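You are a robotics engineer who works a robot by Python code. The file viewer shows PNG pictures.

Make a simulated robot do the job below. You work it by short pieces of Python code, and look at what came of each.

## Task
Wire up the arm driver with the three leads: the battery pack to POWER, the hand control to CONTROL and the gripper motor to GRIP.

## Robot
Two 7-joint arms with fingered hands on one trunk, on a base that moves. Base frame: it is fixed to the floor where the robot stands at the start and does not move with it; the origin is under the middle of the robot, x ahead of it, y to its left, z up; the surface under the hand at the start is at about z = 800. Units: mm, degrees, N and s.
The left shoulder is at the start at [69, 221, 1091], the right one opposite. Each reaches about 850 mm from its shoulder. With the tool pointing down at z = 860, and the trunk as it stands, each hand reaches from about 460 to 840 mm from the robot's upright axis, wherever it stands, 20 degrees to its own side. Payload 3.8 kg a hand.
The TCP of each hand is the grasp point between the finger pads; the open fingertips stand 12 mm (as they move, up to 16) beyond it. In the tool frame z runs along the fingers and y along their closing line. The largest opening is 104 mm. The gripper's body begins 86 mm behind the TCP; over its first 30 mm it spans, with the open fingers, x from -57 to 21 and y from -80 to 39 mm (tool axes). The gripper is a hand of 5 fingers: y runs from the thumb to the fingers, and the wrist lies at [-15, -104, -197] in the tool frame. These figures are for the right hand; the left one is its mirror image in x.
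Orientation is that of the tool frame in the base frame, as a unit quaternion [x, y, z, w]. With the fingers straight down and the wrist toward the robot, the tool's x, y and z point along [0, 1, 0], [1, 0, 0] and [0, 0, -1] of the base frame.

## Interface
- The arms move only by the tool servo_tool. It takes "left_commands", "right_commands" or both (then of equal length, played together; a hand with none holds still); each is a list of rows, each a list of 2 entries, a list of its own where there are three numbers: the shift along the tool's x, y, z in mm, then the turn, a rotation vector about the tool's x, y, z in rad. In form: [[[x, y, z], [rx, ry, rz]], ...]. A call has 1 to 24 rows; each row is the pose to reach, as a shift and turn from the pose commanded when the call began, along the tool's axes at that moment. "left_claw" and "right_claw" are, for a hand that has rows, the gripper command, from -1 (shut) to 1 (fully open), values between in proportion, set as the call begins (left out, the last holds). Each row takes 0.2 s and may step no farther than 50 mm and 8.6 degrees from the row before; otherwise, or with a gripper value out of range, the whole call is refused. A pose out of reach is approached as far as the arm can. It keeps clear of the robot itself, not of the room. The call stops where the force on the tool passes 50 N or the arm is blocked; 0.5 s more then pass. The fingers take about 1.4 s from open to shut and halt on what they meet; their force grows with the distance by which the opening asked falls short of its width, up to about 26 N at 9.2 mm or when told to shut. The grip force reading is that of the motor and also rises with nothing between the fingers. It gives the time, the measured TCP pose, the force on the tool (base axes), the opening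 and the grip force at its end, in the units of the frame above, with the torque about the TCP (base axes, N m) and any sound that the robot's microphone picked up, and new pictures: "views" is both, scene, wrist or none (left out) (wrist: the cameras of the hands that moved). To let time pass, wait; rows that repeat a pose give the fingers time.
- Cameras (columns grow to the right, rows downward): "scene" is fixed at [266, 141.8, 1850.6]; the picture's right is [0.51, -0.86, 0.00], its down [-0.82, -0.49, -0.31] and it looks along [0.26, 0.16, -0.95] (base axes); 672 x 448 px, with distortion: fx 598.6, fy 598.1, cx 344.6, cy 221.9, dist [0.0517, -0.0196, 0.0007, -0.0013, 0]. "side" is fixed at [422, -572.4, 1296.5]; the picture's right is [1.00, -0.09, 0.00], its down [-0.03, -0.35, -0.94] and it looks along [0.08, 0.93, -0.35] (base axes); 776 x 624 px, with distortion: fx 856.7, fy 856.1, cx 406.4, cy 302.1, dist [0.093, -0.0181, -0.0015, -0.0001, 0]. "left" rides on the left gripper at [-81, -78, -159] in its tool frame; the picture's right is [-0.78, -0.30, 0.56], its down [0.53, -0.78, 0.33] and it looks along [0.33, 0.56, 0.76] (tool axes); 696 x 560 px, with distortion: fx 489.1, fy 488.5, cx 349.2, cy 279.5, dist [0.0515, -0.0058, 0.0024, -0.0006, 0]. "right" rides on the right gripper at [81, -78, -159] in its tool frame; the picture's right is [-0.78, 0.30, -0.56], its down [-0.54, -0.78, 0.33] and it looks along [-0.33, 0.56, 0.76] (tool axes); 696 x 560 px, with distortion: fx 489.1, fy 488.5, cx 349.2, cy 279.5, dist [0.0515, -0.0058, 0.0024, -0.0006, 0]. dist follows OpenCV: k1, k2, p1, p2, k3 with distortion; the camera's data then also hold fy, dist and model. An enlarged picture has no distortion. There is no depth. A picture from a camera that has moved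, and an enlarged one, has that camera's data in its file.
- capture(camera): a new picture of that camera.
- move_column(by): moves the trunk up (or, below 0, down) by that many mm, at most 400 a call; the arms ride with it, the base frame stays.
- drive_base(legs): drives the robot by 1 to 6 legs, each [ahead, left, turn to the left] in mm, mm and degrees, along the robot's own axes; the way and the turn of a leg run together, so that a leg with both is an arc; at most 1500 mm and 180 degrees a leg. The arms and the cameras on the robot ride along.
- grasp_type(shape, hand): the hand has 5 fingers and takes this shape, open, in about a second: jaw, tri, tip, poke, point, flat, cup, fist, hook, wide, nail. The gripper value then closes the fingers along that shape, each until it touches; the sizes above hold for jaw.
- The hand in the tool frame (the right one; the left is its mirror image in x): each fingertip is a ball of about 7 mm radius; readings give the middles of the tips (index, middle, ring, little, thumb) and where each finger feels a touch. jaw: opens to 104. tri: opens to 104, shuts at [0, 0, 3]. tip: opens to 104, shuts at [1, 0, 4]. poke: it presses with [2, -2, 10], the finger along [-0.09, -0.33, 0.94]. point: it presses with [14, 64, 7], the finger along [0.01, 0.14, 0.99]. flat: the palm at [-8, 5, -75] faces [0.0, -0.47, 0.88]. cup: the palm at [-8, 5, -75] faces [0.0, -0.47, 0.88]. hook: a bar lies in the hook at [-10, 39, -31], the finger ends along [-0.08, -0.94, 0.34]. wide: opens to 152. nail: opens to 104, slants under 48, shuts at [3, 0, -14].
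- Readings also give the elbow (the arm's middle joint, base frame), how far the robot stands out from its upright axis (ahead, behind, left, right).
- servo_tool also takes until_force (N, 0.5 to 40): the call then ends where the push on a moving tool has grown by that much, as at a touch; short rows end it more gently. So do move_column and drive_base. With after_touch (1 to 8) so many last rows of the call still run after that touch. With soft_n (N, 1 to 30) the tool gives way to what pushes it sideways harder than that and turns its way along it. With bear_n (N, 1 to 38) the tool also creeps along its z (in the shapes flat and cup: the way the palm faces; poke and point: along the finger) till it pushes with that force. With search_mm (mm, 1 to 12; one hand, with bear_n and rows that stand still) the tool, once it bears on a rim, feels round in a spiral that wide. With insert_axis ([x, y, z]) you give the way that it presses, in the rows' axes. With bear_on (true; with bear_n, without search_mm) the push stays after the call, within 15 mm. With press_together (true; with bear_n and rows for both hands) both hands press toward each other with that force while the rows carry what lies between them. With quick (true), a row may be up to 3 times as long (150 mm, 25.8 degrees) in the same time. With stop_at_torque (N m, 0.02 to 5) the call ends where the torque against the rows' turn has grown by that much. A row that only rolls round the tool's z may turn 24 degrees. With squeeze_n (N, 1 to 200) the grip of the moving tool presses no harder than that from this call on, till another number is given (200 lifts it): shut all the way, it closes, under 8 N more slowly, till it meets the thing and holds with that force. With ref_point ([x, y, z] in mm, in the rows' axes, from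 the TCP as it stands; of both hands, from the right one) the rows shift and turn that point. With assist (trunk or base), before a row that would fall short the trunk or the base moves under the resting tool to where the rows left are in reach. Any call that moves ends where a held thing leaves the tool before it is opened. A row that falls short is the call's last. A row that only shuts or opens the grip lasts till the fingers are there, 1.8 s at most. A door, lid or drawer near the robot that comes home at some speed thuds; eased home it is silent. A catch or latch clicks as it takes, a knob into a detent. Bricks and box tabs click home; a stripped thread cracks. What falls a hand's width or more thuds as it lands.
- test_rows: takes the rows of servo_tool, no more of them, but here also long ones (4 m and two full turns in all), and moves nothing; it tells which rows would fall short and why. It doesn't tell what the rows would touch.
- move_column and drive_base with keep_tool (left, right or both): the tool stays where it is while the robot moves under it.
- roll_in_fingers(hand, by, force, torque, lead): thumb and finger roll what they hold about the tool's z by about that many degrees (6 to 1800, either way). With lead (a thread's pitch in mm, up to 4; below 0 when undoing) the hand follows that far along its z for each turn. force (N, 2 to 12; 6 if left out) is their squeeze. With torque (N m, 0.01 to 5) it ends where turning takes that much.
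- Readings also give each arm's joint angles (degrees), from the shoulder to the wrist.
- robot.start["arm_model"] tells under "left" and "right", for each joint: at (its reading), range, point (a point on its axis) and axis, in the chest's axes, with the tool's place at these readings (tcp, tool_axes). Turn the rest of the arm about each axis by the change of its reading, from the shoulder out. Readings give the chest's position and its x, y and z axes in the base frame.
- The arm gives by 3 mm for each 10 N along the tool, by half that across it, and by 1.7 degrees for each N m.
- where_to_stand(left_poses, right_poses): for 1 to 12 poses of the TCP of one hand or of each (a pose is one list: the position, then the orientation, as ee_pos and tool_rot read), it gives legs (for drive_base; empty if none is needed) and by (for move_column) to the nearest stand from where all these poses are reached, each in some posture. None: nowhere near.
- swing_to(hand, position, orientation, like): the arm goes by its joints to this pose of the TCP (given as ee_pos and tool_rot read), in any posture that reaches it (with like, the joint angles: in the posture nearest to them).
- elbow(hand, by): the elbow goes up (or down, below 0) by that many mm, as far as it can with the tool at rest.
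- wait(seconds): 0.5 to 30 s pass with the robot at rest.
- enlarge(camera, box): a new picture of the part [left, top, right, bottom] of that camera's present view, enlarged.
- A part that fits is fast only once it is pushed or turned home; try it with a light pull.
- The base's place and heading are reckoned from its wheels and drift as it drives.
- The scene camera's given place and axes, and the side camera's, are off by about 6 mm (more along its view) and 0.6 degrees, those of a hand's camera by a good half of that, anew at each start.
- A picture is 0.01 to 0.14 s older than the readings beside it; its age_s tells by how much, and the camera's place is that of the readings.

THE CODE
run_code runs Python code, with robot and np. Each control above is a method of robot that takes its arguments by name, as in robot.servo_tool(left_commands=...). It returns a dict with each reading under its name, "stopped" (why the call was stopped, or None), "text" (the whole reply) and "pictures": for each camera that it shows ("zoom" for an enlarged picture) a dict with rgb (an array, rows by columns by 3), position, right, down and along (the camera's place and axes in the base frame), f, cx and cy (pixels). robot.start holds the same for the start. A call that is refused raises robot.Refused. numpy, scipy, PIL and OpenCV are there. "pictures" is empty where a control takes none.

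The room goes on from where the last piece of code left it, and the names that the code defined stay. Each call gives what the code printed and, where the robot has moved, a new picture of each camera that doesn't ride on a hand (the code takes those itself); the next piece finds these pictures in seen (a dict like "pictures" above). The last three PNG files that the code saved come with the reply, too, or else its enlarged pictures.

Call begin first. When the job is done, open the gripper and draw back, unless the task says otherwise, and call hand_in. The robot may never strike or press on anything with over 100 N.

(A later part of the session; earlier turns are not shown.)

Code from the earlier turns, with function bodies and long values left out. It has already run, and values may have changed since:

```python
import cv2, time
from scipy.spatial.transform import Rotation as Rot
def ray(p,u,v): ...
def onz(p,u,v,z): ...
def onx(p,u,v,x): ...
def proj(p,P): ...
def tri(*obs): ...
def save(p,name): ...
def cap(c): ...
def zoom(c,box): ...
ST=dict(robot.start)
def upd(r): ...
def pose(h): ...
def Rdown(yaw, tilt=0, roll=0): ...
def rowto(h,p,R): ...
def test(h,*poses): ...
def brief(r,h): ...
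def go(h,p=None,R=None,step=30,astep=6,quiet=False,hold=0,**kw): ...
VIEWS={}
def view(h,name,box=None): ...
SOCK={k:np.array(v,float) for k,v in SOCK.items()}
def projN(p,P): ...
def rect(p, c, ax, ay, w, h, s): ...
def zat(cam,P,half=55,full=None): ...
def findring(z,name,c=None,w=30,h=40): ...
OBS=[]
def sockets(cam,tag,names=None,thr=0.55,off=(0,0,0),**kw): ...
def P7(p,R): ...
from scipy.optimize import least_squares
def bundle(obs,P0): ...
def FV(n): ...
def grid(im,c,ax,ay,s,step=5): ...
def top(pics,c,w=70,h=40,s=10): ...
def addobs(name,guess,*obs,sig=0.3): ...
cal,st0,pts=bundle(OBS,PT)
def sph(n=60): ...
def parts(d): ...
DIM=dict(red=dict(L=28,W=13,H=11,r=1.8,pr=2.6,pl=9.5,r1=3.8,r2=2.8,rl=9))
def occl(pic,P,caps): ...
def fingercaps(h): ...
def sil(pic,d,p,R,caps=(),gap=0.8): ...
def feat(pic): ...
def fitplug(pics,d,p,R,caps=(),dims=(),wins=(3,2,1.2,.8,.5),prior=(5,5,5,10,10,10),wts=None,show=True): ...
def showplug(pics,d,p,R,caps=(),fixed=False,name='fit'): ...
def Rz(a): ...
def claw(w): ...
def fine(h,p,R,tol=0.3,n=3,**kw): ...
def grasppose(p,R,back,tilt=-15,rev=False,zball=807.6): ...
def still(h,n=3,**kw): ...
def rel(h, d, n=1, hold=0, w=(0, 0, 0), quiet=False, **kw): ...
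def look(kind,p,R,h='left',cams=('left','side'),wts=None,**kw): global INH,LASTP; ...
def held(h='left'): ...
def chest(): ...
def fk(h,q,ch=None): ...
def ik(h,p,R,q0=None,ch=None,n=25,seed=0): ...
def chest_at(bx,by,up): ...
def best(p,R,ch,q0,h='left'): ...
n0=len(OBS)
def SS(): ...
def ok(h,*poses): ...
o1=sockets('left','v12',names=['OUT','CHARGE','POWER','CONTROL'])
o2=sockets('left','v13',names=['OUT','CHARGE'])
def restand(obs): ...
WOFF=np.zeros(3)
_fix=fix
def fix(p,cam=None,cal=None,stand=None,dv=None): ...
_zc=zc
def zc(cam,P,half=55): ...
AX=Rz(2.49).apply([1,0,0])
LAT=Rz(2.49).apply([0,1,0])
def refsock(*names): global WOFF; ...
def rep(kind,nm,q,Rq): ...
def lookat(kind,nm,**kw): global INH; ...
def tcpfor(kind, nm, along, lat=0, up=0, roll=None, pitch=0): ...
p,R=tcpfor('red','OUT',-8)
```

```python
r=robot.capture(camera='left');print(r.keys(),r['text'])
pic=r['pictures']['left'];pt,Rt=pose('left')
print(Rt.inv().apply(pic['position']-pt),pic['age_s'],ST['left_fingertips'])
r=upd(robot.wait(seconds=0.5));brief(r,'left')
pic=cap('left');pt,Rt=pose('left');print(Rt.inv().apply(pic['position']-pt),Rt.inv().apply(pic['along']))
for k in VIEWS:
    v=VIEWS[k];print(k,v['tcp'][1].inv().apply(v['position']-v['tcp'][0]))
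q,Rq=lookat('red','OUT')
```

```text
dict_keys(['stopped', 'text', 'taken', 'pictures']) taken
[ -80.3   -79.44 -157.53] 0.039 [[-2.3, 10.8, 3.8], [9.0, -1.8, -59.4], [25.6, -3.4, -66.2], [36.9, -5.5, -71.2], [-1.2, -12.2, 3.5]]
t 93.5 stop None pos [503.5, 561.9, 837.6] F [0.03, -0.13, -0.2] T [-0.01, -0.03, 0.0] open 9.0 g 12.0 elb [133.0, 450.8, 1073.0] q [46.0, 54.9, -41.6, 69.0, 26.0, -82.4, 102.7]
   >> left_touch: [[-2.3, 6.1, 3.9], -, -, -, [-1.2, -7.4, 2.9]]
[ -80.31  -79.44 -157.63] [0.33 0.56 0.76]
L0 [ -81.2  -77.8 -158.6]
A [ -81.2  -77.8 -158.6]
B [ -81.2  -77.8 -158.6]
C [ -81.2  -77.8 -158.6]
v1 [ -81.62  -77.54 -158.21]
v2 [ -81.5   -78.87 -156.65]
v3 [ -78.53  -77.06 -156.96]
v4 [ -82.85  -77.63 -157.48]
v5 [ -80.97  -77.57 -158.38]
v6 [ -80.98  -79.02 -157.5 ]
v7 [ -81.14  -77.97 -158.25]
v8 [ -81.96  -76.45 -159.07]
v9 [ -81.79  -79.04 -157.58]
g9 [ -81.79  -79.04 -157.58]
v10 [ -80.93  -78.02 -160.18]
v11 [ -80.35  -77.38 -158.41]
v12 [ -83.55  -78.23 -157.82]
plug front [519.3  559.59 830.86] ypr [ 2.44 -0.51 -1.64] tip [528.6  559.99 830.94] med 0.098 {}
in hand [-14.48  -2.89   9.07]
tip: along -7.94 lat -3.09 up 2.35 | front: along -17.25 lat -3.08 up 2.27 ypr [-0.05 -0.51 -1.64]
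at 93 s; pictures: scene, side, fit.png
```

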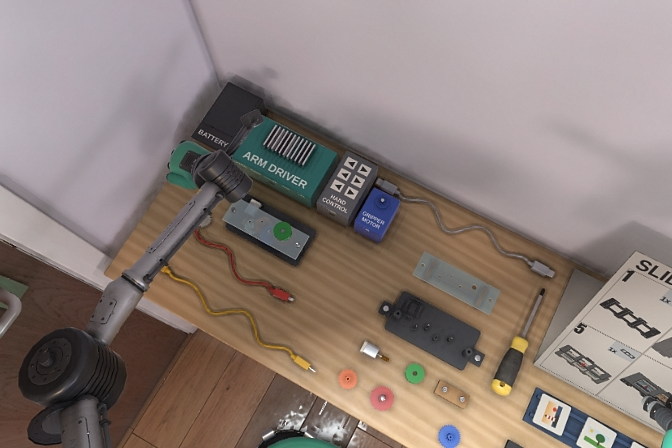

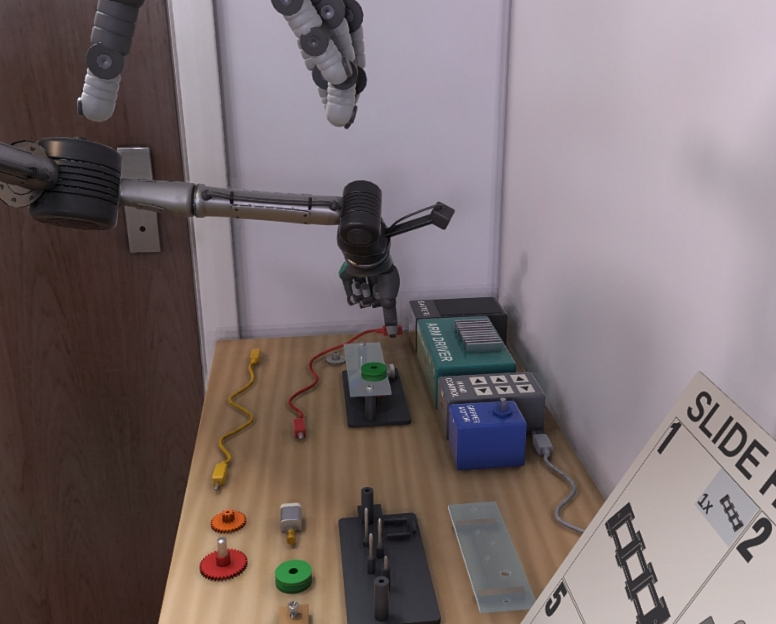

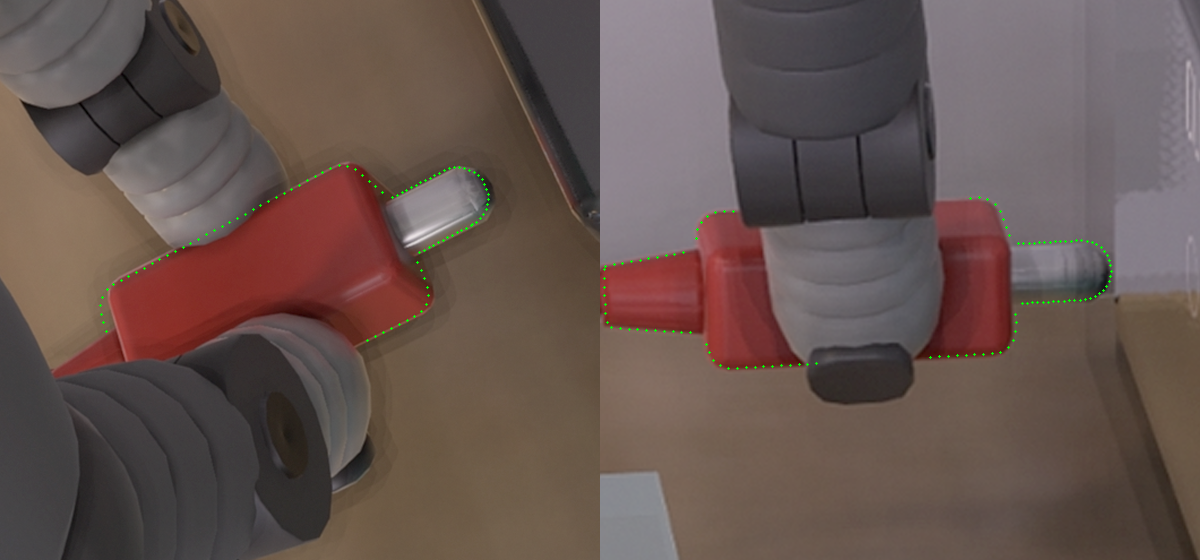

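```python
def viewfix(n):
    v=VIEWS[n];q=_fix(v,stand=st0 if v.get('stand')==0 else None);obs=[o for o in OBS if o['tag']==n and o['name'] in SOCK]
    def res(x):
        out=[]
        for o in obs:
            qq=_fix(o['pic'],stand=st0 if v.get('stand')==0 else None,dv=x);P=SOCK[o['name']]
            out+=list((proj(qq,P)-o['uv'])*((P-qq['position'])@qq['along'])/qq['f']/0.1)
        return np.r_[out,x/[.7,.7,.7,.1,.1,.1]]
    x=least_squares(res,np.zeros(6),loss='soft_l1').x
    return _fix(v,stand=st0 if v.get('stand')==0 else None,dv=x)
TOPS=dict(BAT=([548,584,851],60,18,['v2','v3','v4','v6','v7','v8','v12']),DRVa=([562,480,856],50,20,['v2','v3','v4','v6','v7','v8']),DRVb=([564,440,856],60,20,['v2','v3','v4','v6','v7','v8','v9','v10']),CTL=([564,329,850],50,24,['v3','v4','v6','v7','v8','v10','v11']),MOT=([568,258,850],44,24,['v4','v6','v7','v10','v11']))
VF={n:viewfix(n) for n in ['v2','v3','v4','v6','v7','v8','v9','v10','v11','v12']}
def ortho(q,c,w,h,s=5):
    g=cv2.cvtColor(rect(q,c,-LAT,-AX,w,h,s),cv2.COLOR_RGB2GRAY).astype(np.float32);return cv2.GaussianBlur(g,(0,0),1.2)
def match(q,c,T,w,h,s=5,mg=5):
    g=ortho(q,c,w+2*mg,h+2*mg,s);m=cv2.matchTemplate(g,T,cv2.TM_CCOEFF_NORMED);_,mx,_,(x,y)=cv2.minMaxLoc(m)
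    if 0<x<m.shape[1]-1 and 0<y<m.shape[0]-1:
        x,y=x+.5*(m[y,x-1]-m[y,x+1])/(m[y,x-1]-2*m[y,x]+m[y,x+1]),y+.5*(m[y-1,x]-m[y+1,x])/(m[y-1,x]-2*m[y,x]+m[y+1,x])
    return mx,np.array(c)-LAT*(x/s-mg)-AX*(y/s-mg)
REF={};ims=[]
for k,(c,w,h,vs) in TOPS.items():
    c=np.array(c,float);ref='v8' if 'v8' in vs else 'v4'
    for it in range(2):
        T=ortho(VF[ref],c,w,h);obs=[];sc=[]
        for n in vs:
            mx,P=match(VF[n],c,T,w,h,mg=7);sc.append(round(mx,2))
            if mx>0.7: obs.append((VF[n],*proj(VF[n],P)))
        c,rs=tri(*obs)
    print(k,c,rs,sc);REF[k]=(c,w,h,T);ims.append(np.pad(T,((0,130-T.shape[0]),(0,5))))
save(np.clip(np.hstack(ims)*1.5,0,255).astype(np.uint8),'a')
def reftop(k):
    global WOFF
    c,w,h,T=REF[k];q=_fix(_zc('left',c,130));mx,P=match(q,c,T,w,h)
    o,d=ray(q,*proj(q,P));e=c-o;e=e-d*(e@d);print('top',k,round(mx,2),e)
    if mx>0.7: WOFF=e
reftop('BAT')
p_,R_,d_=fitplug([zc('left',held()[0]-[10,0,0],90),zc('side',held()[0]-[10,0,0])],DIM['red'],q,Rq,caps=fingercaps('left'),dims=('L','W','H','pl','pr','r'),wins=(1.2,.8,.5,.5))
rep('red','OUT',p_,R_)
```

```text
BAT [547.71 582.44 852.82] [0.05, 0.1, 0.35, 0.17, 0.12, 0.1, 0.18] [0.99, 0.99, 0.99, 0.97, 0.95, 1.0, 1.0]
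DRVa [561.79 479.52 856.89] [0.05, 0.11, 0.28, 0.09, 0.08, 0.07] [0.99, 1.0, 0.98, 0.99, 0.98, 1.0]
DRVb [564.01 439.9  856.95] [0.21, 0.18, 0.24, 0.21, 0.24, 0.12, 0.18, 0.99] [1.0, 0.99, 0.99, 0.99, 0.98, 1.0, 0.99, 0.99]
CTL [564.07 329.12 850.99] [0.21, 0.05, 0.24, 0.25, 0.14, 0.89, 0.2] [1.0, 0.99, 0.99, 0.98, 1.0, 0.97, 0.97]
MOT [566.04 259.05 853.13] [0.16, 0.34, 0.33, 0.9, 0.2] [1.0, 0.99, 0.99, 0.98, 0.99]
top BAT 0.95 [-0.9   0.69  0.52]
plug front [518.86 561.35 830.22] ypr [  1.27  -1.17 -11.41] tip [528.36 561.56 830.41] med 0.074 {'L': np.float64(27.57), 'W': np.float64(11.32), 'H': np.float64(13.15), 'pl': np.float64(9.51), 'pr': np.float64(2.7), 'r': np.float64(2.08)}
tip: along -8.30 lat -1.50 up 1.82 | front: along -17.61 lat -1.30 up 1.63 ypr [ -1.22  -1.17 -11.41]
at 93 s; pictures: a.png, fit.png
```

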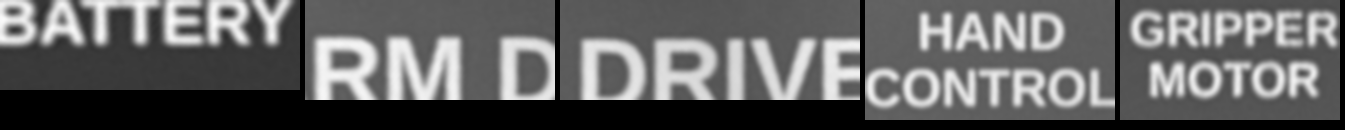

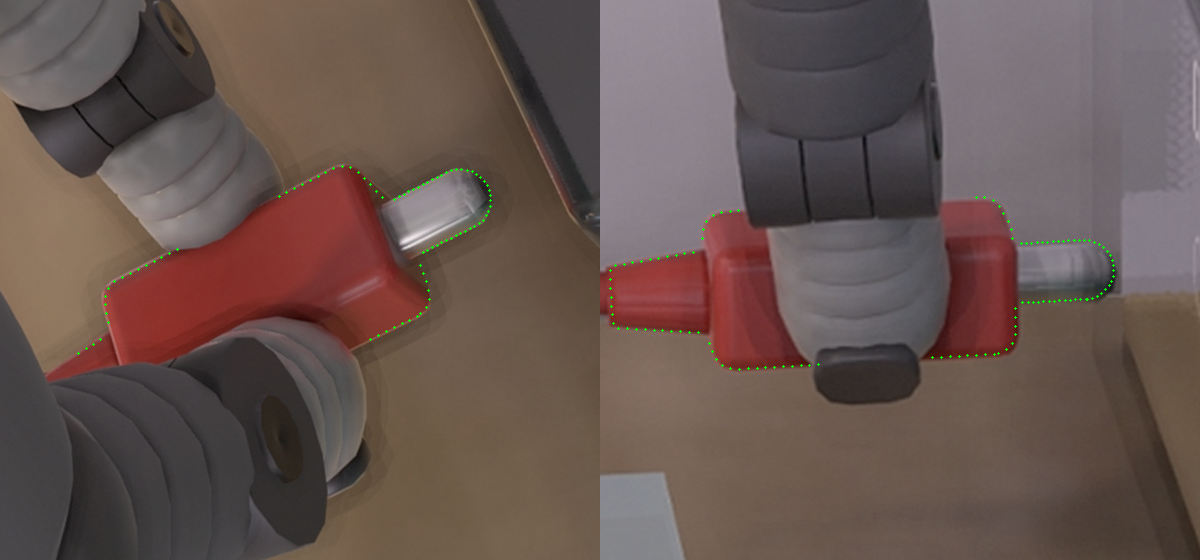

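```python
DIM['red'].update(L=27.6,W=12.8,H=11.6,pl=9.5,pr=2.7,r=2.0)
TOPOF=dict(OUT='BAT',POWER='DRVa',CONTROL='DRVb',GRIP='DRVb',LINK='CTL',IN='MOT')
def check(kind,nm,**kw):
    reftop(TOPOF[nm]);q,Rq=lookat(kind,nm,**kw);tip=q+Rq.apply([DIM[kind]['pl'],0,0]);e=tip-SOCK[nm]
    return np.array([e@AX,e@LAT,e[2]]),q,Rq
def nudge(a,l,u,**kw): return rel('left',AX*a+LAT*l+np.array([0,0,u]),**kw)
r=nudge(5,1.5,-1.8,n=3,hold=3)
e,q,Rq=check('red','OUT')
```

```text
t 94.7 stop None pos [507.8, 563.0, 836.4] F [0.42, -0.08, 0.0] T [0.0, 0.01, 0.01] open 9.0 g 11.6 elb [139.4, 447.2, 1070.8] q [47.0, 53.8, -41.8, 66.9, 25.5, -81.8, 102.0]
   >> left_touch: [[-2.0, 6.3, 3.4], -, -, -, [-2.0, -6.8, 3.3]]
top BAT 0.95 [-0.06  0.45  0.29]
plug front [523.98 562.83 828.89] ypr [ 1.69 -0.77 -0.99] tip [533.47 563.11 829.02] med 0.067 {}
in hand [-14.82  -0.77   9.9 ]
tip: along -2.93 lat -0.18 up 0.43 | front: along -12.43 lat -0.05 up 0.31 ypr [-0.8  -0.77 -0.99]
at 95 s; pictures: scene, side, fit.png
```

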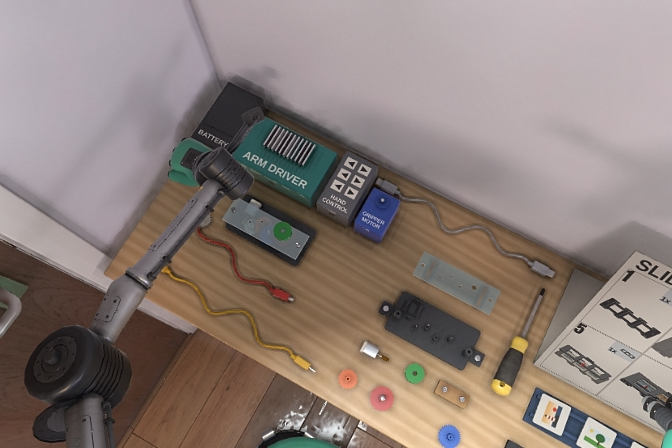

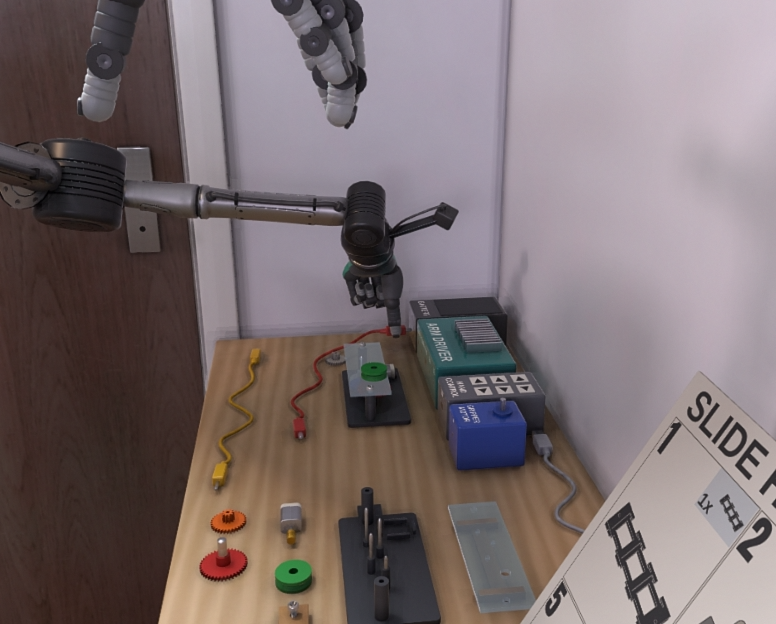

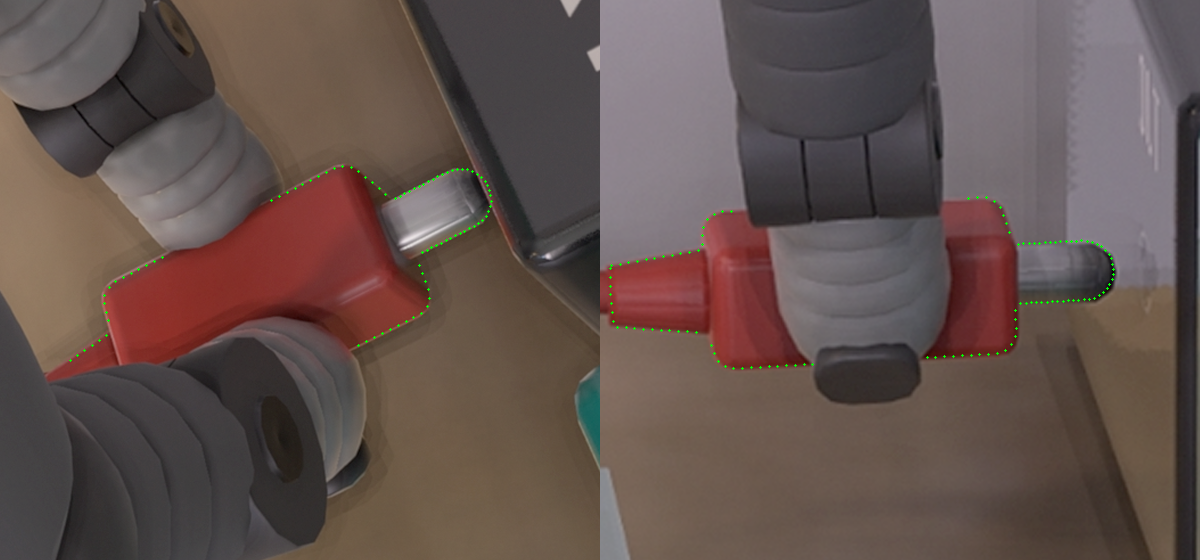

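```python
r=nudge(0.3,0.15,-0.35,hold=1,quiet=True)
r=nudge(8,0,0,n=12,hold=3,until_force=5)
r=still('left',3)
save(zc('side',SOCK['OUT']-[15,0,0],45),'a');reftop('BAT')
save(zc('left',SOCK['OUT']-[15,0,0],100),'b')
```

```text
t 98.2 stop stopped in row 12 (left hand): the force on the tool changed by as much as was asked; the commanded pose now lies on the row's line, as far along as the tool got pos [514.4, 563.2, 836.6] F [-0.3, 0.1, 0.8] T [-0.03, -0.06, -0.04] open 7.3 g 23.9 elb [144.8, 443.7, 1067.7] q [48.1, 52.5, -41.9, 64.7, 24.8, -81.3, 101.1]
   >> left_touch: [[-1.5, 5.7, 3.5], -, -, -, [-1.1, -6.9, 3.1]]
   >> stopped in row 12 (left hand): the force on the tool changed by as much as was asked; the commanded pose now lies on the row's line, as far along as the tool got
t 98.8 stop None pos [513.9, 563.7, 835.3] F [1.04, -0.64, 0.34] T [-0.02, -0.04, 0.01] open 7.8 g 11.4 elb [145.8, 443.3, 1069.7] q [48.0, 52.6, -41.9, 65.0, 24.8, -81.4, 101.3]
   >> left_touch: [[-1.6, 6.1, 4.4], -, -, -, [-1.6, -6.8, 2.8]]
top BAT 0.95 [-1.72  0.11  0.33]
at 99 s; pictures: scene, side, a.png, b.png
```

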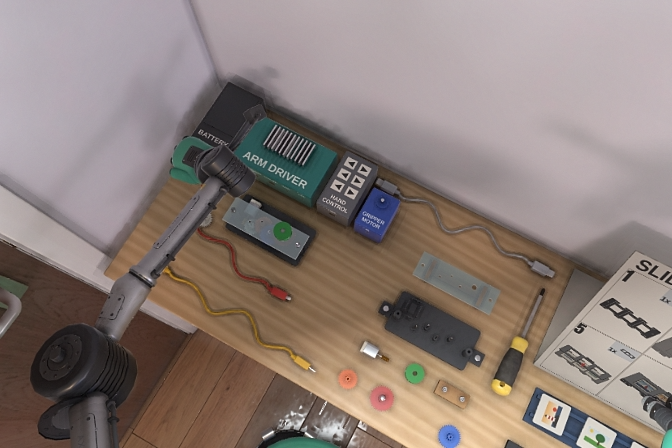

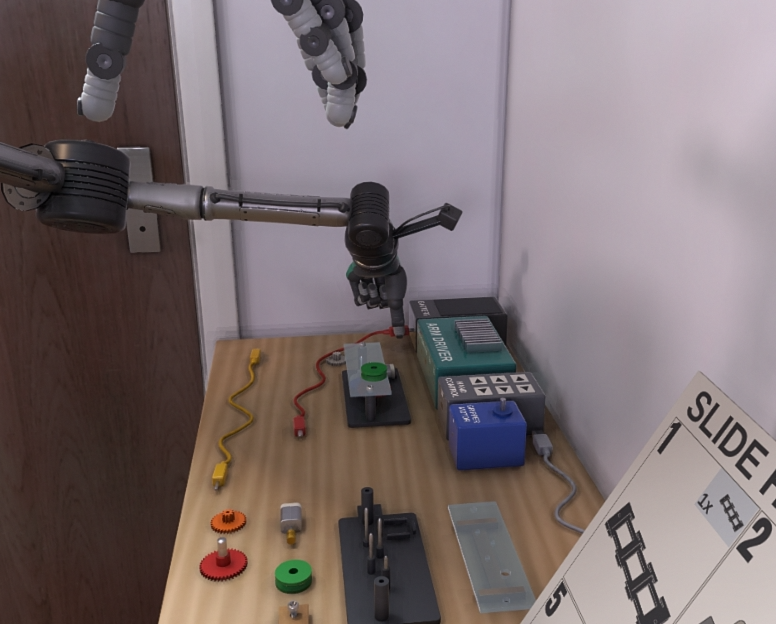

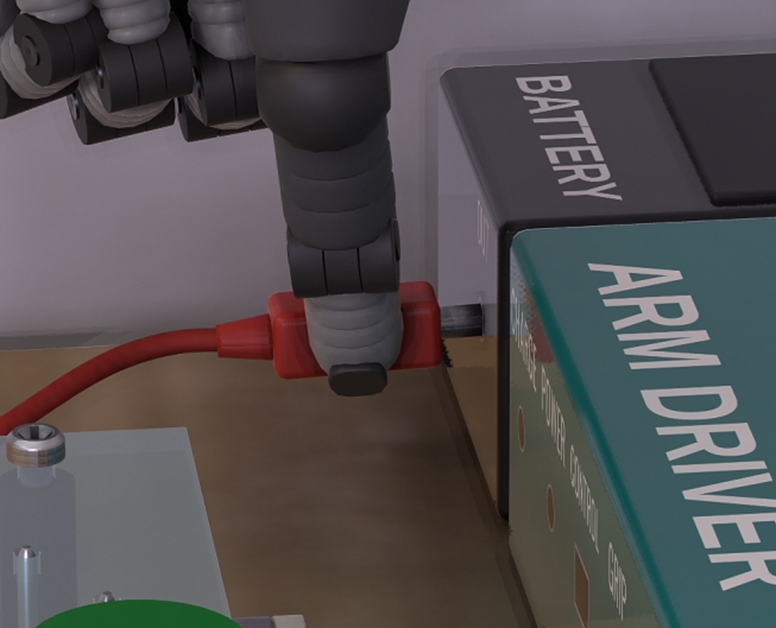

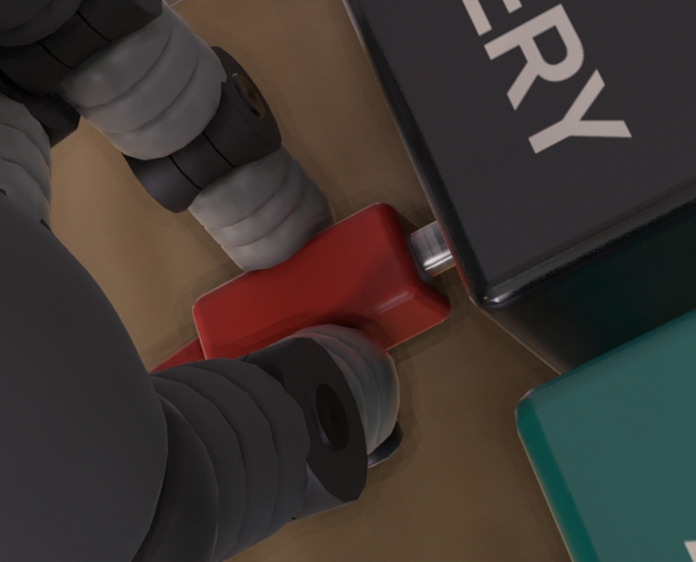

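```python
def boxshift(k,cam='side'):
    c,w,h,T=REF[k];q=fix(zc(cam,c,55));mx,P=match(q,c,T,w,h,mg=8);print(k,cam,round(mx,2),'along %.2f lat %.2f'%((P-c)@AX,(P-c)@LAT));return P-c
for k in REF: boxshift(k)
q,Rq=lookat('red','OUT')
```

```text
BAT side 0.95 along 0.11 lat -1.03
DRVa side 0.98 along 0.01 lat -0.88
DRVb side 0.98 along -0.13 lat -0.99
CTL side 0.98 along -0.14 lat -0.60
MOT side 0.95 along -0.14 lat -0.57
plug front [529.02 563.49 828.12] ypr [ 1.64 -2.55 -0.75] tip [538.51 563.76 828.54] med 0.058 {}
in hand [-13.81  -0.77   9.44]
tip: along 2.13 lat 0.25 up -0.05 | front: along -7.36 lat 0.39 up -0.47 ypr [-0.85 -2.55 -0.75]
at 99 s; pictures: fit.png
```

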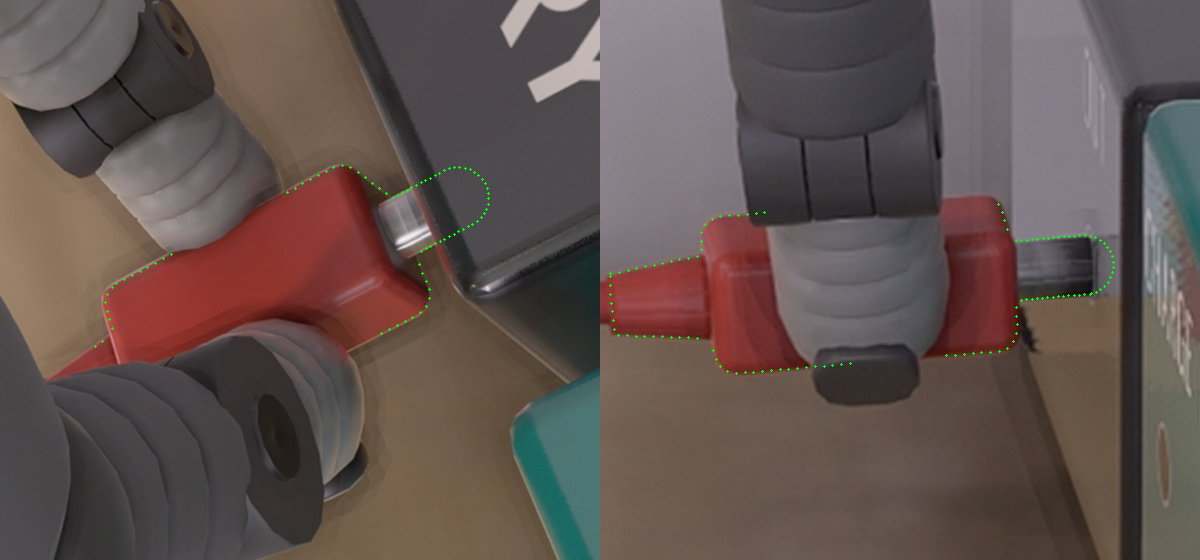

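```python
r=nudge(0,0,0.7,hold=1)
r=nudge(9,0,0,n=12,hold=2,until_force=13)
r=still('left',3)
boxshift('BAT');e,q,Rq=check('red','OUT')
```

```text
t 99.3 stop None pos [514.2, 563.2, 835.4] F [-0.8, -1.5, -0.1] T [0.01, -0.02, -0.01] open 7.7 g 12.1 elb [145.8, 443.3, 1069.7] q [48.0, 52.6, -41.9, 65.0, 24.8, -81.4, 101.3]
   >> left_touch: [[-0.8, 6.2, 3.6], -, -, -, [-1.1, -6.7, 3.2]]
t 102.3 stop None pos [519.0, 565.6, 836.3] F [-8.75, 0.18, 1.25] T [0.0, 0.03, 0.01] open 6.6 g 26.4 elb [156.4, 433.9, 1068.2] q [49.7, 50.8, -42.2, 61.9, 23.9, -81.1, 100.1]
   >> left_touch: [[-0.8, 6.7, 4.4], -, -, -, [1.1, -5.1, 2.7]]
t 103.0 stop None pos [518.9, 565.4, 836.3] F [-9.06, 0.39, 1.68] T [0.02, 0.04, 0.01] open 6.6 g 25.7 elb [156.4, 433.9, 1068.2] q [49.7, 50.8, -42.2, 61.9, 23.9, -81.1, 100.1]
   >> left_touch: [[-1.6, 7.2, 3.9], -, -, -, [0.3, -6.1, 2.5]]
BAT side 0.95 along 0.11 lat -1.03
top BAT 0.95 [-0.54 -0.28 -0.07]
plug front [536.27 563.45 828.83] ypr [-4.95 -0.3  -1.33] tip [545.73 562.63 828.88] med 0.035 {}
in hand [-15.97  -2.62   9.96]
tip: along 9.30 lat -1.19 up 0.29 | front: along -0.12 lat 0.04 up 0.24 ypr [-7.44 -0.3  -1.33]
at 103 s; pictures: scene, side, fit.png
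```

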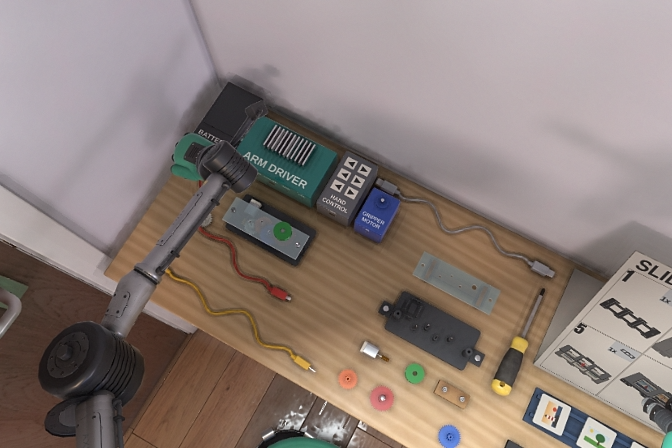

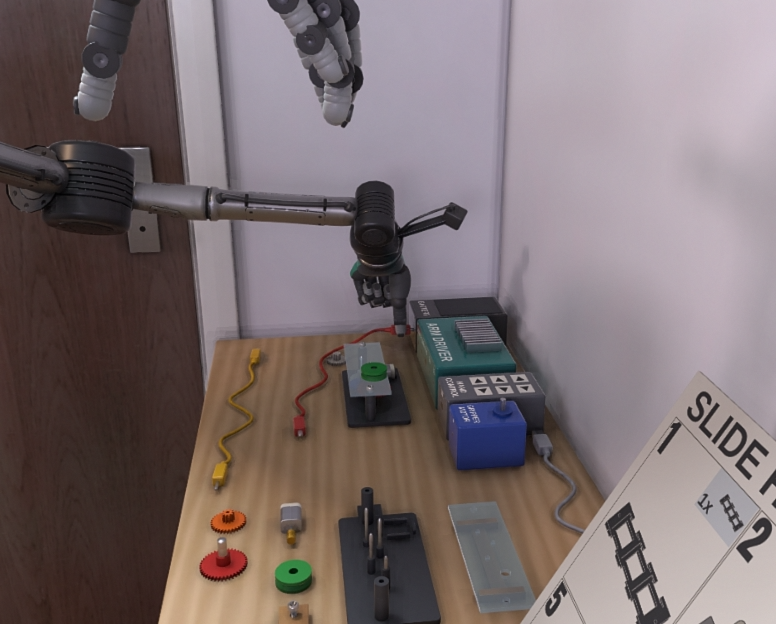

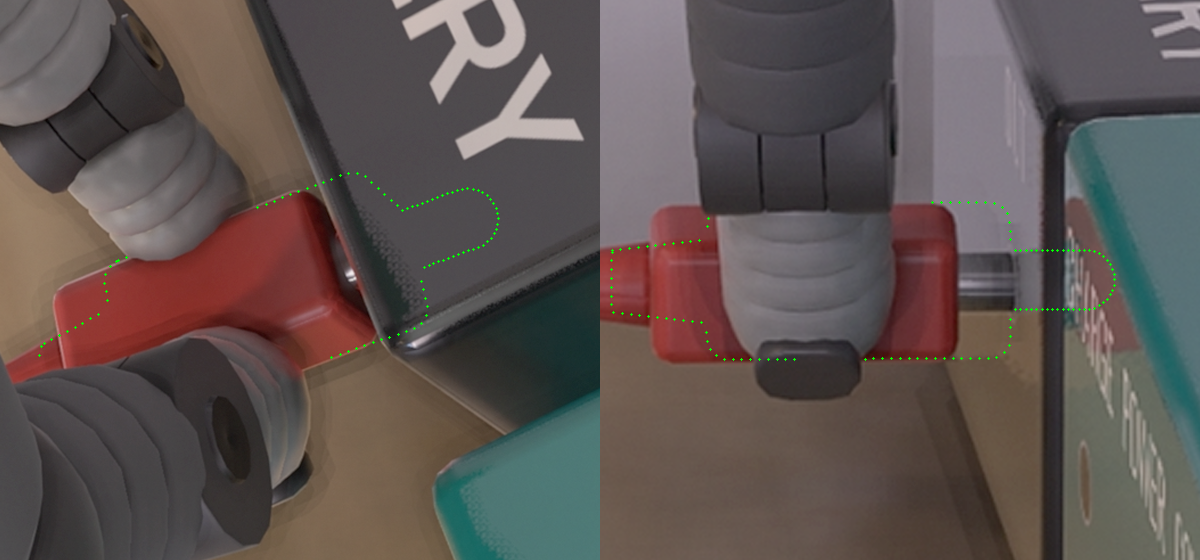

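```python
_occl=occl
FACE0=SOCK['CONTROL'].copy()
def occl(pic,P,caps):
    out=_occl(pic,P,caps) if len(caps) else np.zeros(len(P),bool)
    o=pic['position']
    for t in np.linspace(0,60,61):
        D=o-P;Q=P+D/np.linalg.norm(D,axis=1)[:,None]*t;a=(Q-FACE0)@AX
        out|=(a>-0.4)&(a<95)&(Q[:,2]<np.where(Q[:,1]>540,853.5,np.where(Q[:,1]>368,857.5,853.5)))&(Q[:,1]>228)&(Q[:,1]<630)
    return out
Rg_=Rot.from_euler('ZYX',[-2,0,0],degrees=True)
q,Rq,d=look('red',SOCK['OUT']-AX*5.2,Rg_);rep('red','OUT',q,Rq)
print(ST['left_fingertips'])
```

```text
plug front [531.19 564.13 828.55] ypr [-3.3  -0.03 -2.13] tip [540.67 563.59 828.55] med 0.048 {}
in hand [-10.93  -1.76   9.49]
tip: along 4.28 lat -0.02 up -0.04 | front: along -5.17 lat 0.94 up -0.04 ypr [-5.79 -0.03 -2.13]
[[-1.0, 9.6, 3.9], [8.2, -3.6, -58.9], [25.3, -4.3, -64.8], [36.9, -5.4, -71.5], [0.7, -11.2, 2.3]]
at 103 s; pictures: fit.png
```

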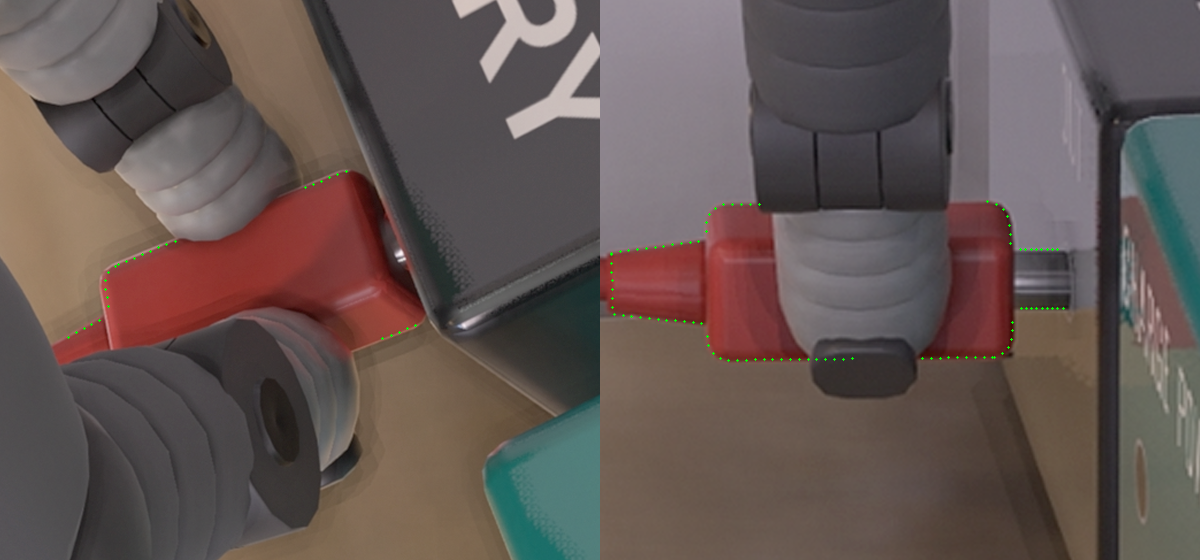

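```python
def chk2(kind,nm,front,yaw=0,pitch=0,roll=0,**kw):
    global INH
    reftop(TOPOF[nm]);q,Rq,d=look(kind,SOCK[nm]+AX*front,Rot.from_euler('ZYX',[2.49+yaw,pitch,roll],degrees=True),**kw)
    INH=(INH[0]-pose('left')[1].inv().apply(WOFF),INH[1]);rep(kind,nm,q,Rq);return q,Rq
r=nudge(0,-2.4,0,n=4,hold=3)
q,Rq=chk2('red','OUT',-4.8,-2)
```

```text
t 104.5 stop None pos [520.4, 563.7, 836.2] F [-9.0, 0.03, 1.27] T [-0.03, 0.03, 0.02] open 6.9 g 25.8 elb [152.6, 434.0, 1066.9] q [49.6, 50.9, -42.2, 62.3, 23.9, -81.4, 100.3]
   >> left_touch: [[-0.9, 5.9, 3.9], -, -, -, [-1.1, -6.0, 3.9]]
top BAT 0.95 [ 0.2   0.   -0.04]
plug front [532.02 563.48 828.79] ypr [ 2.09  1.63 -2.28] tip [541.51 563.83 828.52] med 0.028 {}
in hand [-10.38  -0.68   9.04]
tip: along 5.13 lat 0.19 up -0.07 | front: along -4.36 lat 0.26 up 0.20 ypr [-0.4   1.63 -2.28]
at 105 s; pictures: scene, side, fit.png
```

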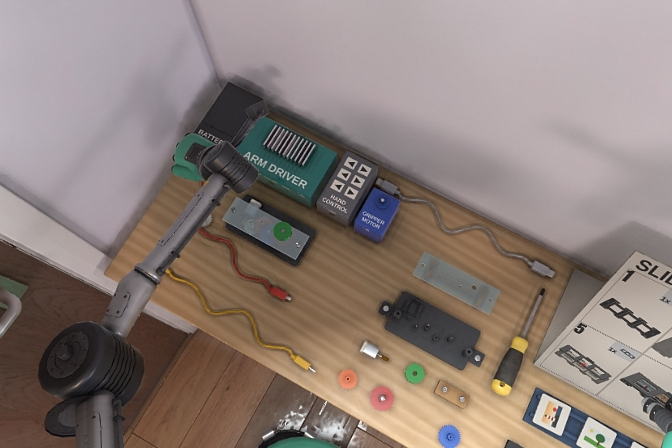

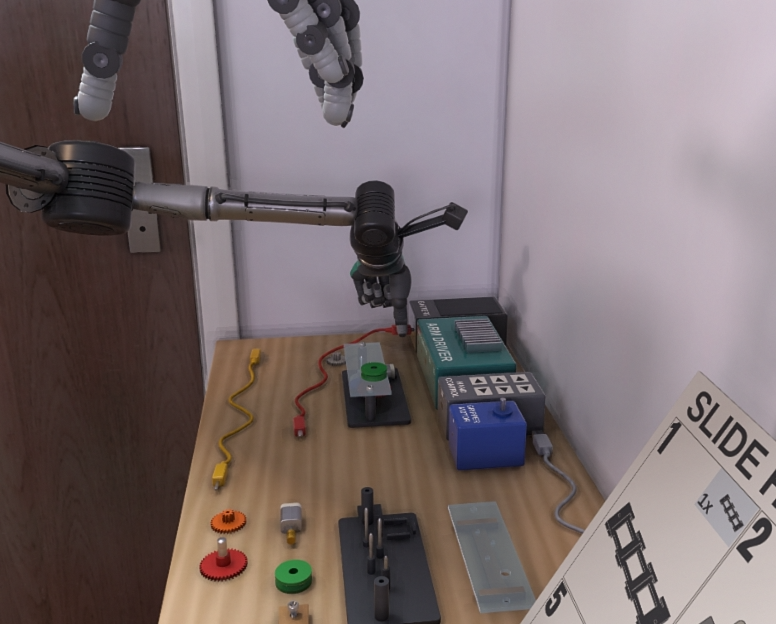

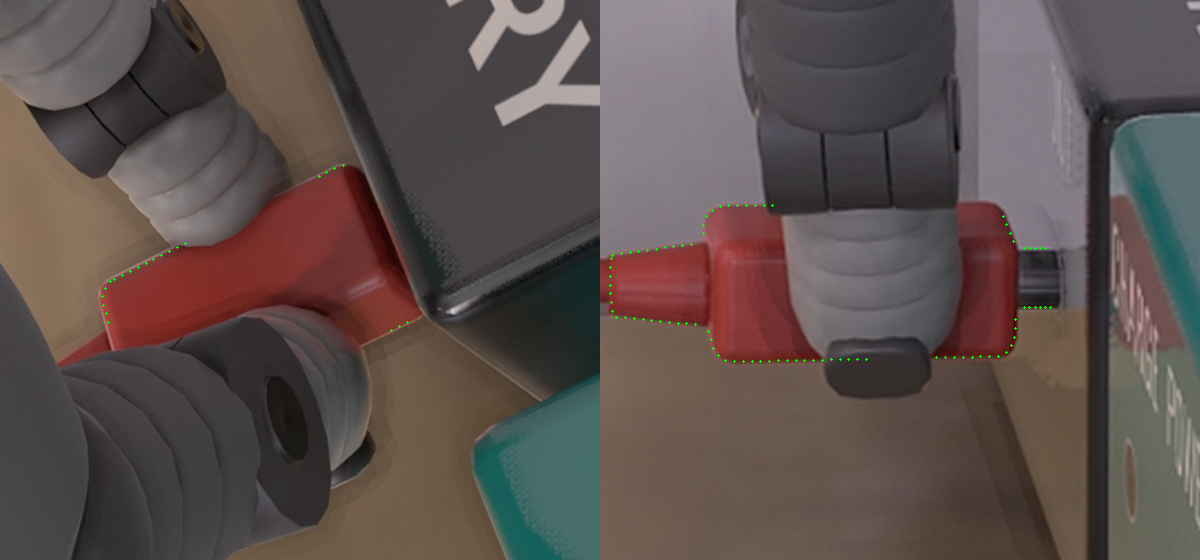

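```python
r=nudge(4.5,-0.3,-0.3,n=8,hold=3,until_force=8)
q,Rq=chk2('red','OUT',-1.2,-1,2,-2);boxshift('BAT')
```

```text
t 106.9 stop None pos [522.6, 563.6, 836.9] F [-9.72, -0.05, 0.84] T [0.02, 0.02, 0.04] open 6.9 g 26.2 elb [156.8, 430.2, 1067.4] q [50.6, 49.9, -42.3, 60.7, 23.7, -81.2, 99.7]
   >> left_touch: [[-0.9, 6.1, 3.5], -, -, -, [-0.8, -7.1, 3.0]]
   >> heard: snap
top BAT 0.94 [-1.79  1.05  1.06]
plug front [536.18 563.71 828.56] ypr [ 4.4   1.   -2.55] tip [545.65 564.43 828.39] med 0.022 {}
in hand [-12.19  -0.4   10.25]
tip: along 9.29 lat 0.61 up -0.20 | front: along -0.20 lat 0.30 up -0.03 ypr [ 1.91  1.   -2.55]
BAT side 0.94 along 0.11 lat -1.03
at 107 s; pictures: scene, side, fit.png
```

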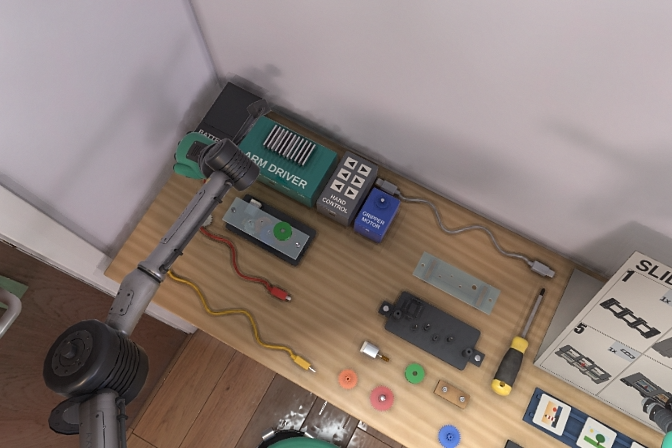

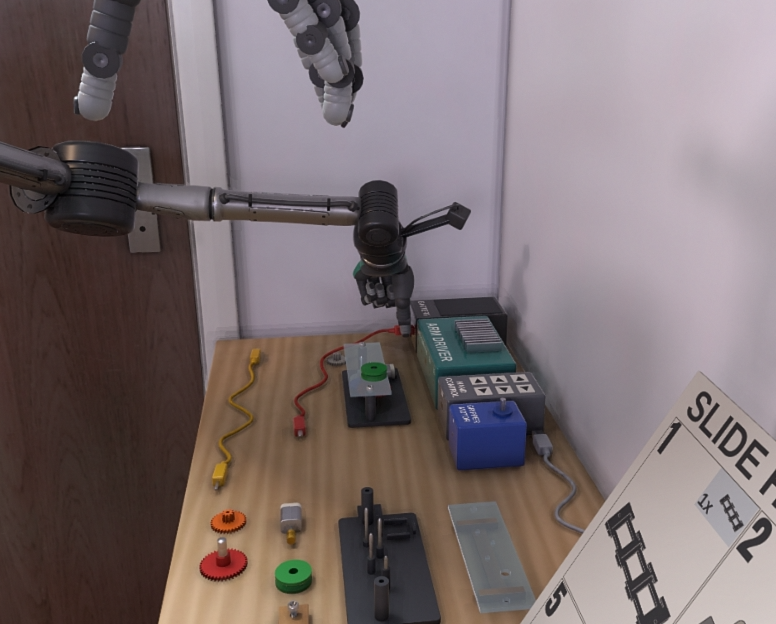

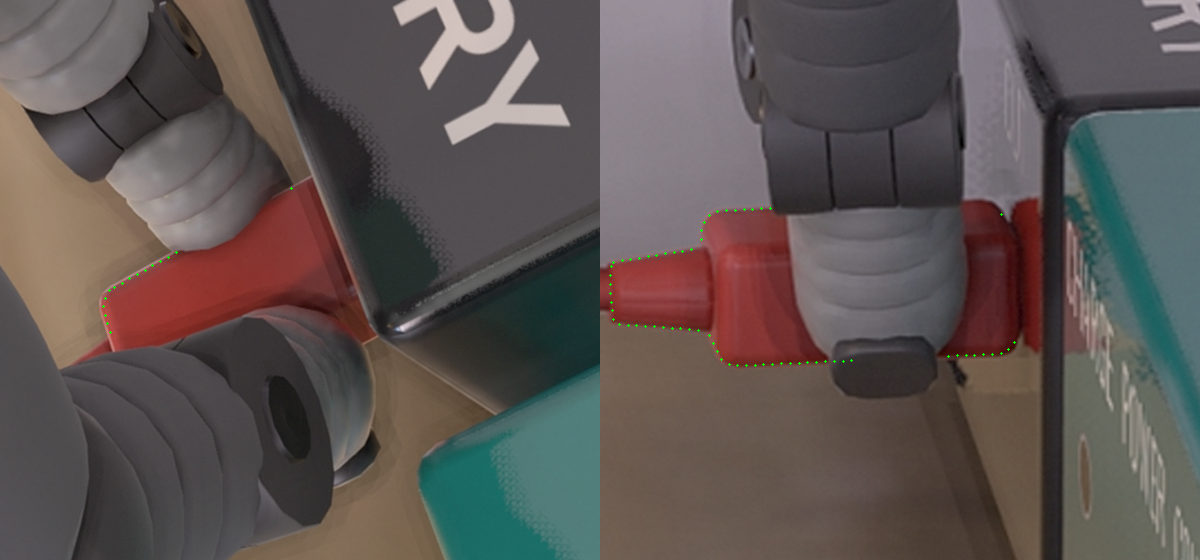

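```python
r=nudge(-3.5,1.2,0,n=5,hold=3)
r=still('left',4,left_claw=claw(26))
r=nudge(-6,0,25,n=4)
r=nudge(-30,-20,60,n=4,hold=1)
pics=[zc('left',SOCK['OUT']-AX*12,70),zc('side',SOCK['OUT']-AX*12)]
reftop('BAT');pics[0]['woff']=WOFF
q,Rq,d=fitplug(pics,DIM['red'],SOCK['OUT'],Rz(2.49),caps=fingercaps('left'));rep('red','OUT',q,Rq)
```

```text
t 108.6 stop None pos [521.7, 563.3, 836.3] F [-4.16, -0.55, 0.45] T [0.03, 0.0, -0.02] open 7.9 g 26.0 elb [156.6, 432.2, 1069.6] q [50.1, 50.3, -42.1, 61.3, 23.9, -81.0, 99.9]
   >> left_touch: [[-1.2, 5.7, 4.4], -, -, -, [-0.1, -7.3, 2.3]]
t 111.5 stop None pos [521.4, 563.5, 835.8] F [-0.04, -0.08, 0.12] T [-0.05, 0.0, -0.01] open 26.6 g 0.1 elb [152.4, 432.5, 1068.0] q [49.8, 50.5, -41.9, 61.7, 24.0, -80.9, 100.0]
t 112.6 stop None pos [517.0, 563.0, 860.6] F [0.1, -0.1, 0.0] T [0.0, -0.01, 0.0] open 26.6 g 0.0 elb [148.8, 439.9, 1073.4] q [49.6, 53.0, -40.6, 66.4, 25.2, -84.4, 99.5]
t 114.0 stop None pos [487.8, 539.4, 921.1] F [-0.1, 0.2, 0.0] T [0.01, 0.0, 0.0] open 26.6 g 0.0 elb [119.5, 468.8, 1091.3] q [46.3, 61.0, -36.3, 83.3, 29.7, -95.0, 101.9]
top BAT 0.95 [-0.78  0.55  0.27]
plug front [536.22 563.61 828.36] ypr [ 3.81 -0.42 -3.01] tip [545.7  564.24 828.43] med 0.006 {}
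tip: along 9.33 lat 0.42 up -0.16 | front: along -0.17 lat 0.20 up -0.23 ypr [ 1.32 -0.42 -3.01]
at 114 s; pictures: scene, side, fit.png
```

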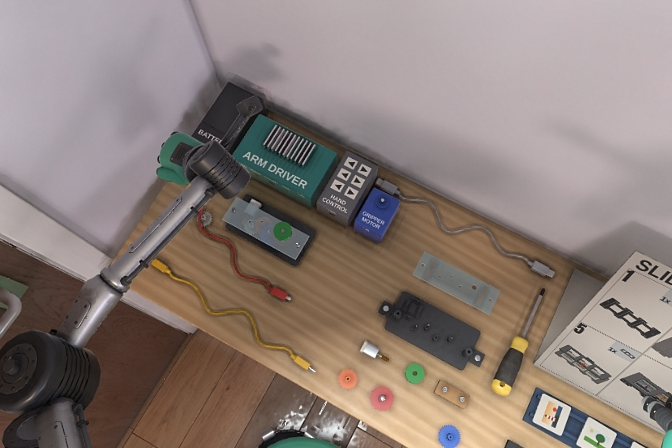

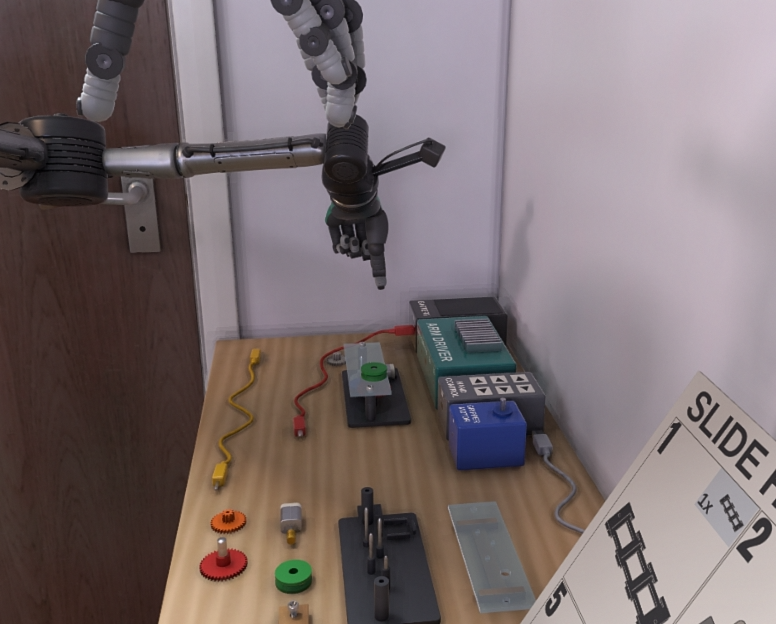

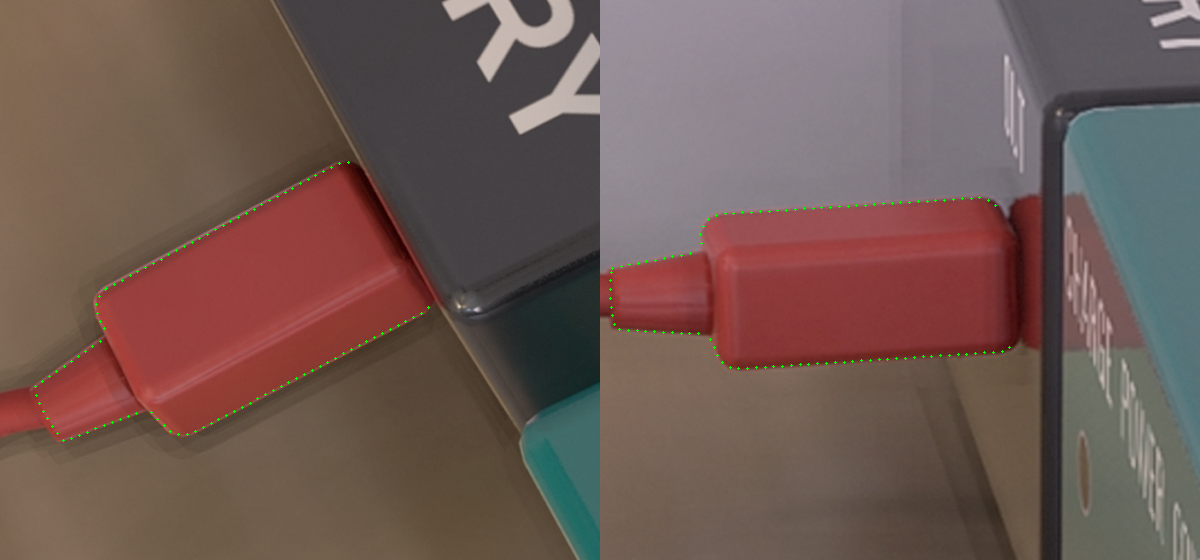

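```python
WOFF=np.zeros(3)
s_,d_=SS();b,e_=tri((s_,279,293),(d_,300,425));print(b,e_)
way=[([420,420,930],Rdown(45,-10)),([b[0],b[1]+5,865],Rdown(5,-8))]
if ok('left',*way):
    for w in way: r=go('left',*w,step=20,astep=5,hold=1,left_claw=claw(26))
pics=[zc('left',b,80),zc('side',b)]
q,Rq,d=fitplug(pics,DIM['red'],[b[0]+1,b[1]-14,806],Rz(-85),caps=fingercaps('left'),wins=(5,4,3,2,1.2,.8,.5),wts=[1,.5])
view('left','a')
```

```text
[380.94 335.78 805.88] [0.01, 0.01]
t 116.5 stop None pos [419.0, 422.9, 930.2] F [-0.4, 0.6, 0.1] T [0.02, 0.0, -0.02] open 26.6 g 0.0 elb [20.1, 513.5, 1202.2] q [25.1, 93.1, -34.4, 120.3, 47.1, -61.9, 92.1]
   err [-1.   2.9  0.2] [0.2  0.11 0.16]
t 118.8 stop None pos [381.6, 339.0, 863.2] F [-0.7, -0.7, -0.3] T [0.01, 0.01, -0.02] open 26.6 g 0.0 elb [16.5, 516.6, 1210.3] q [17.6, 95.5, -40.8, 123.9, 46.3, -33.4, 63.8]
   err [ 0.66 -1.78 -1.8 ] [-0.2   0.08 -0.21]
plug front [381.82 320.24 807.09] ypr [-85.38  -2.6    0.07] tip [382.58 310.78 807.52] med 0.079 {}
at 119 s; pictures: scene, side, fit.png, a.png
```

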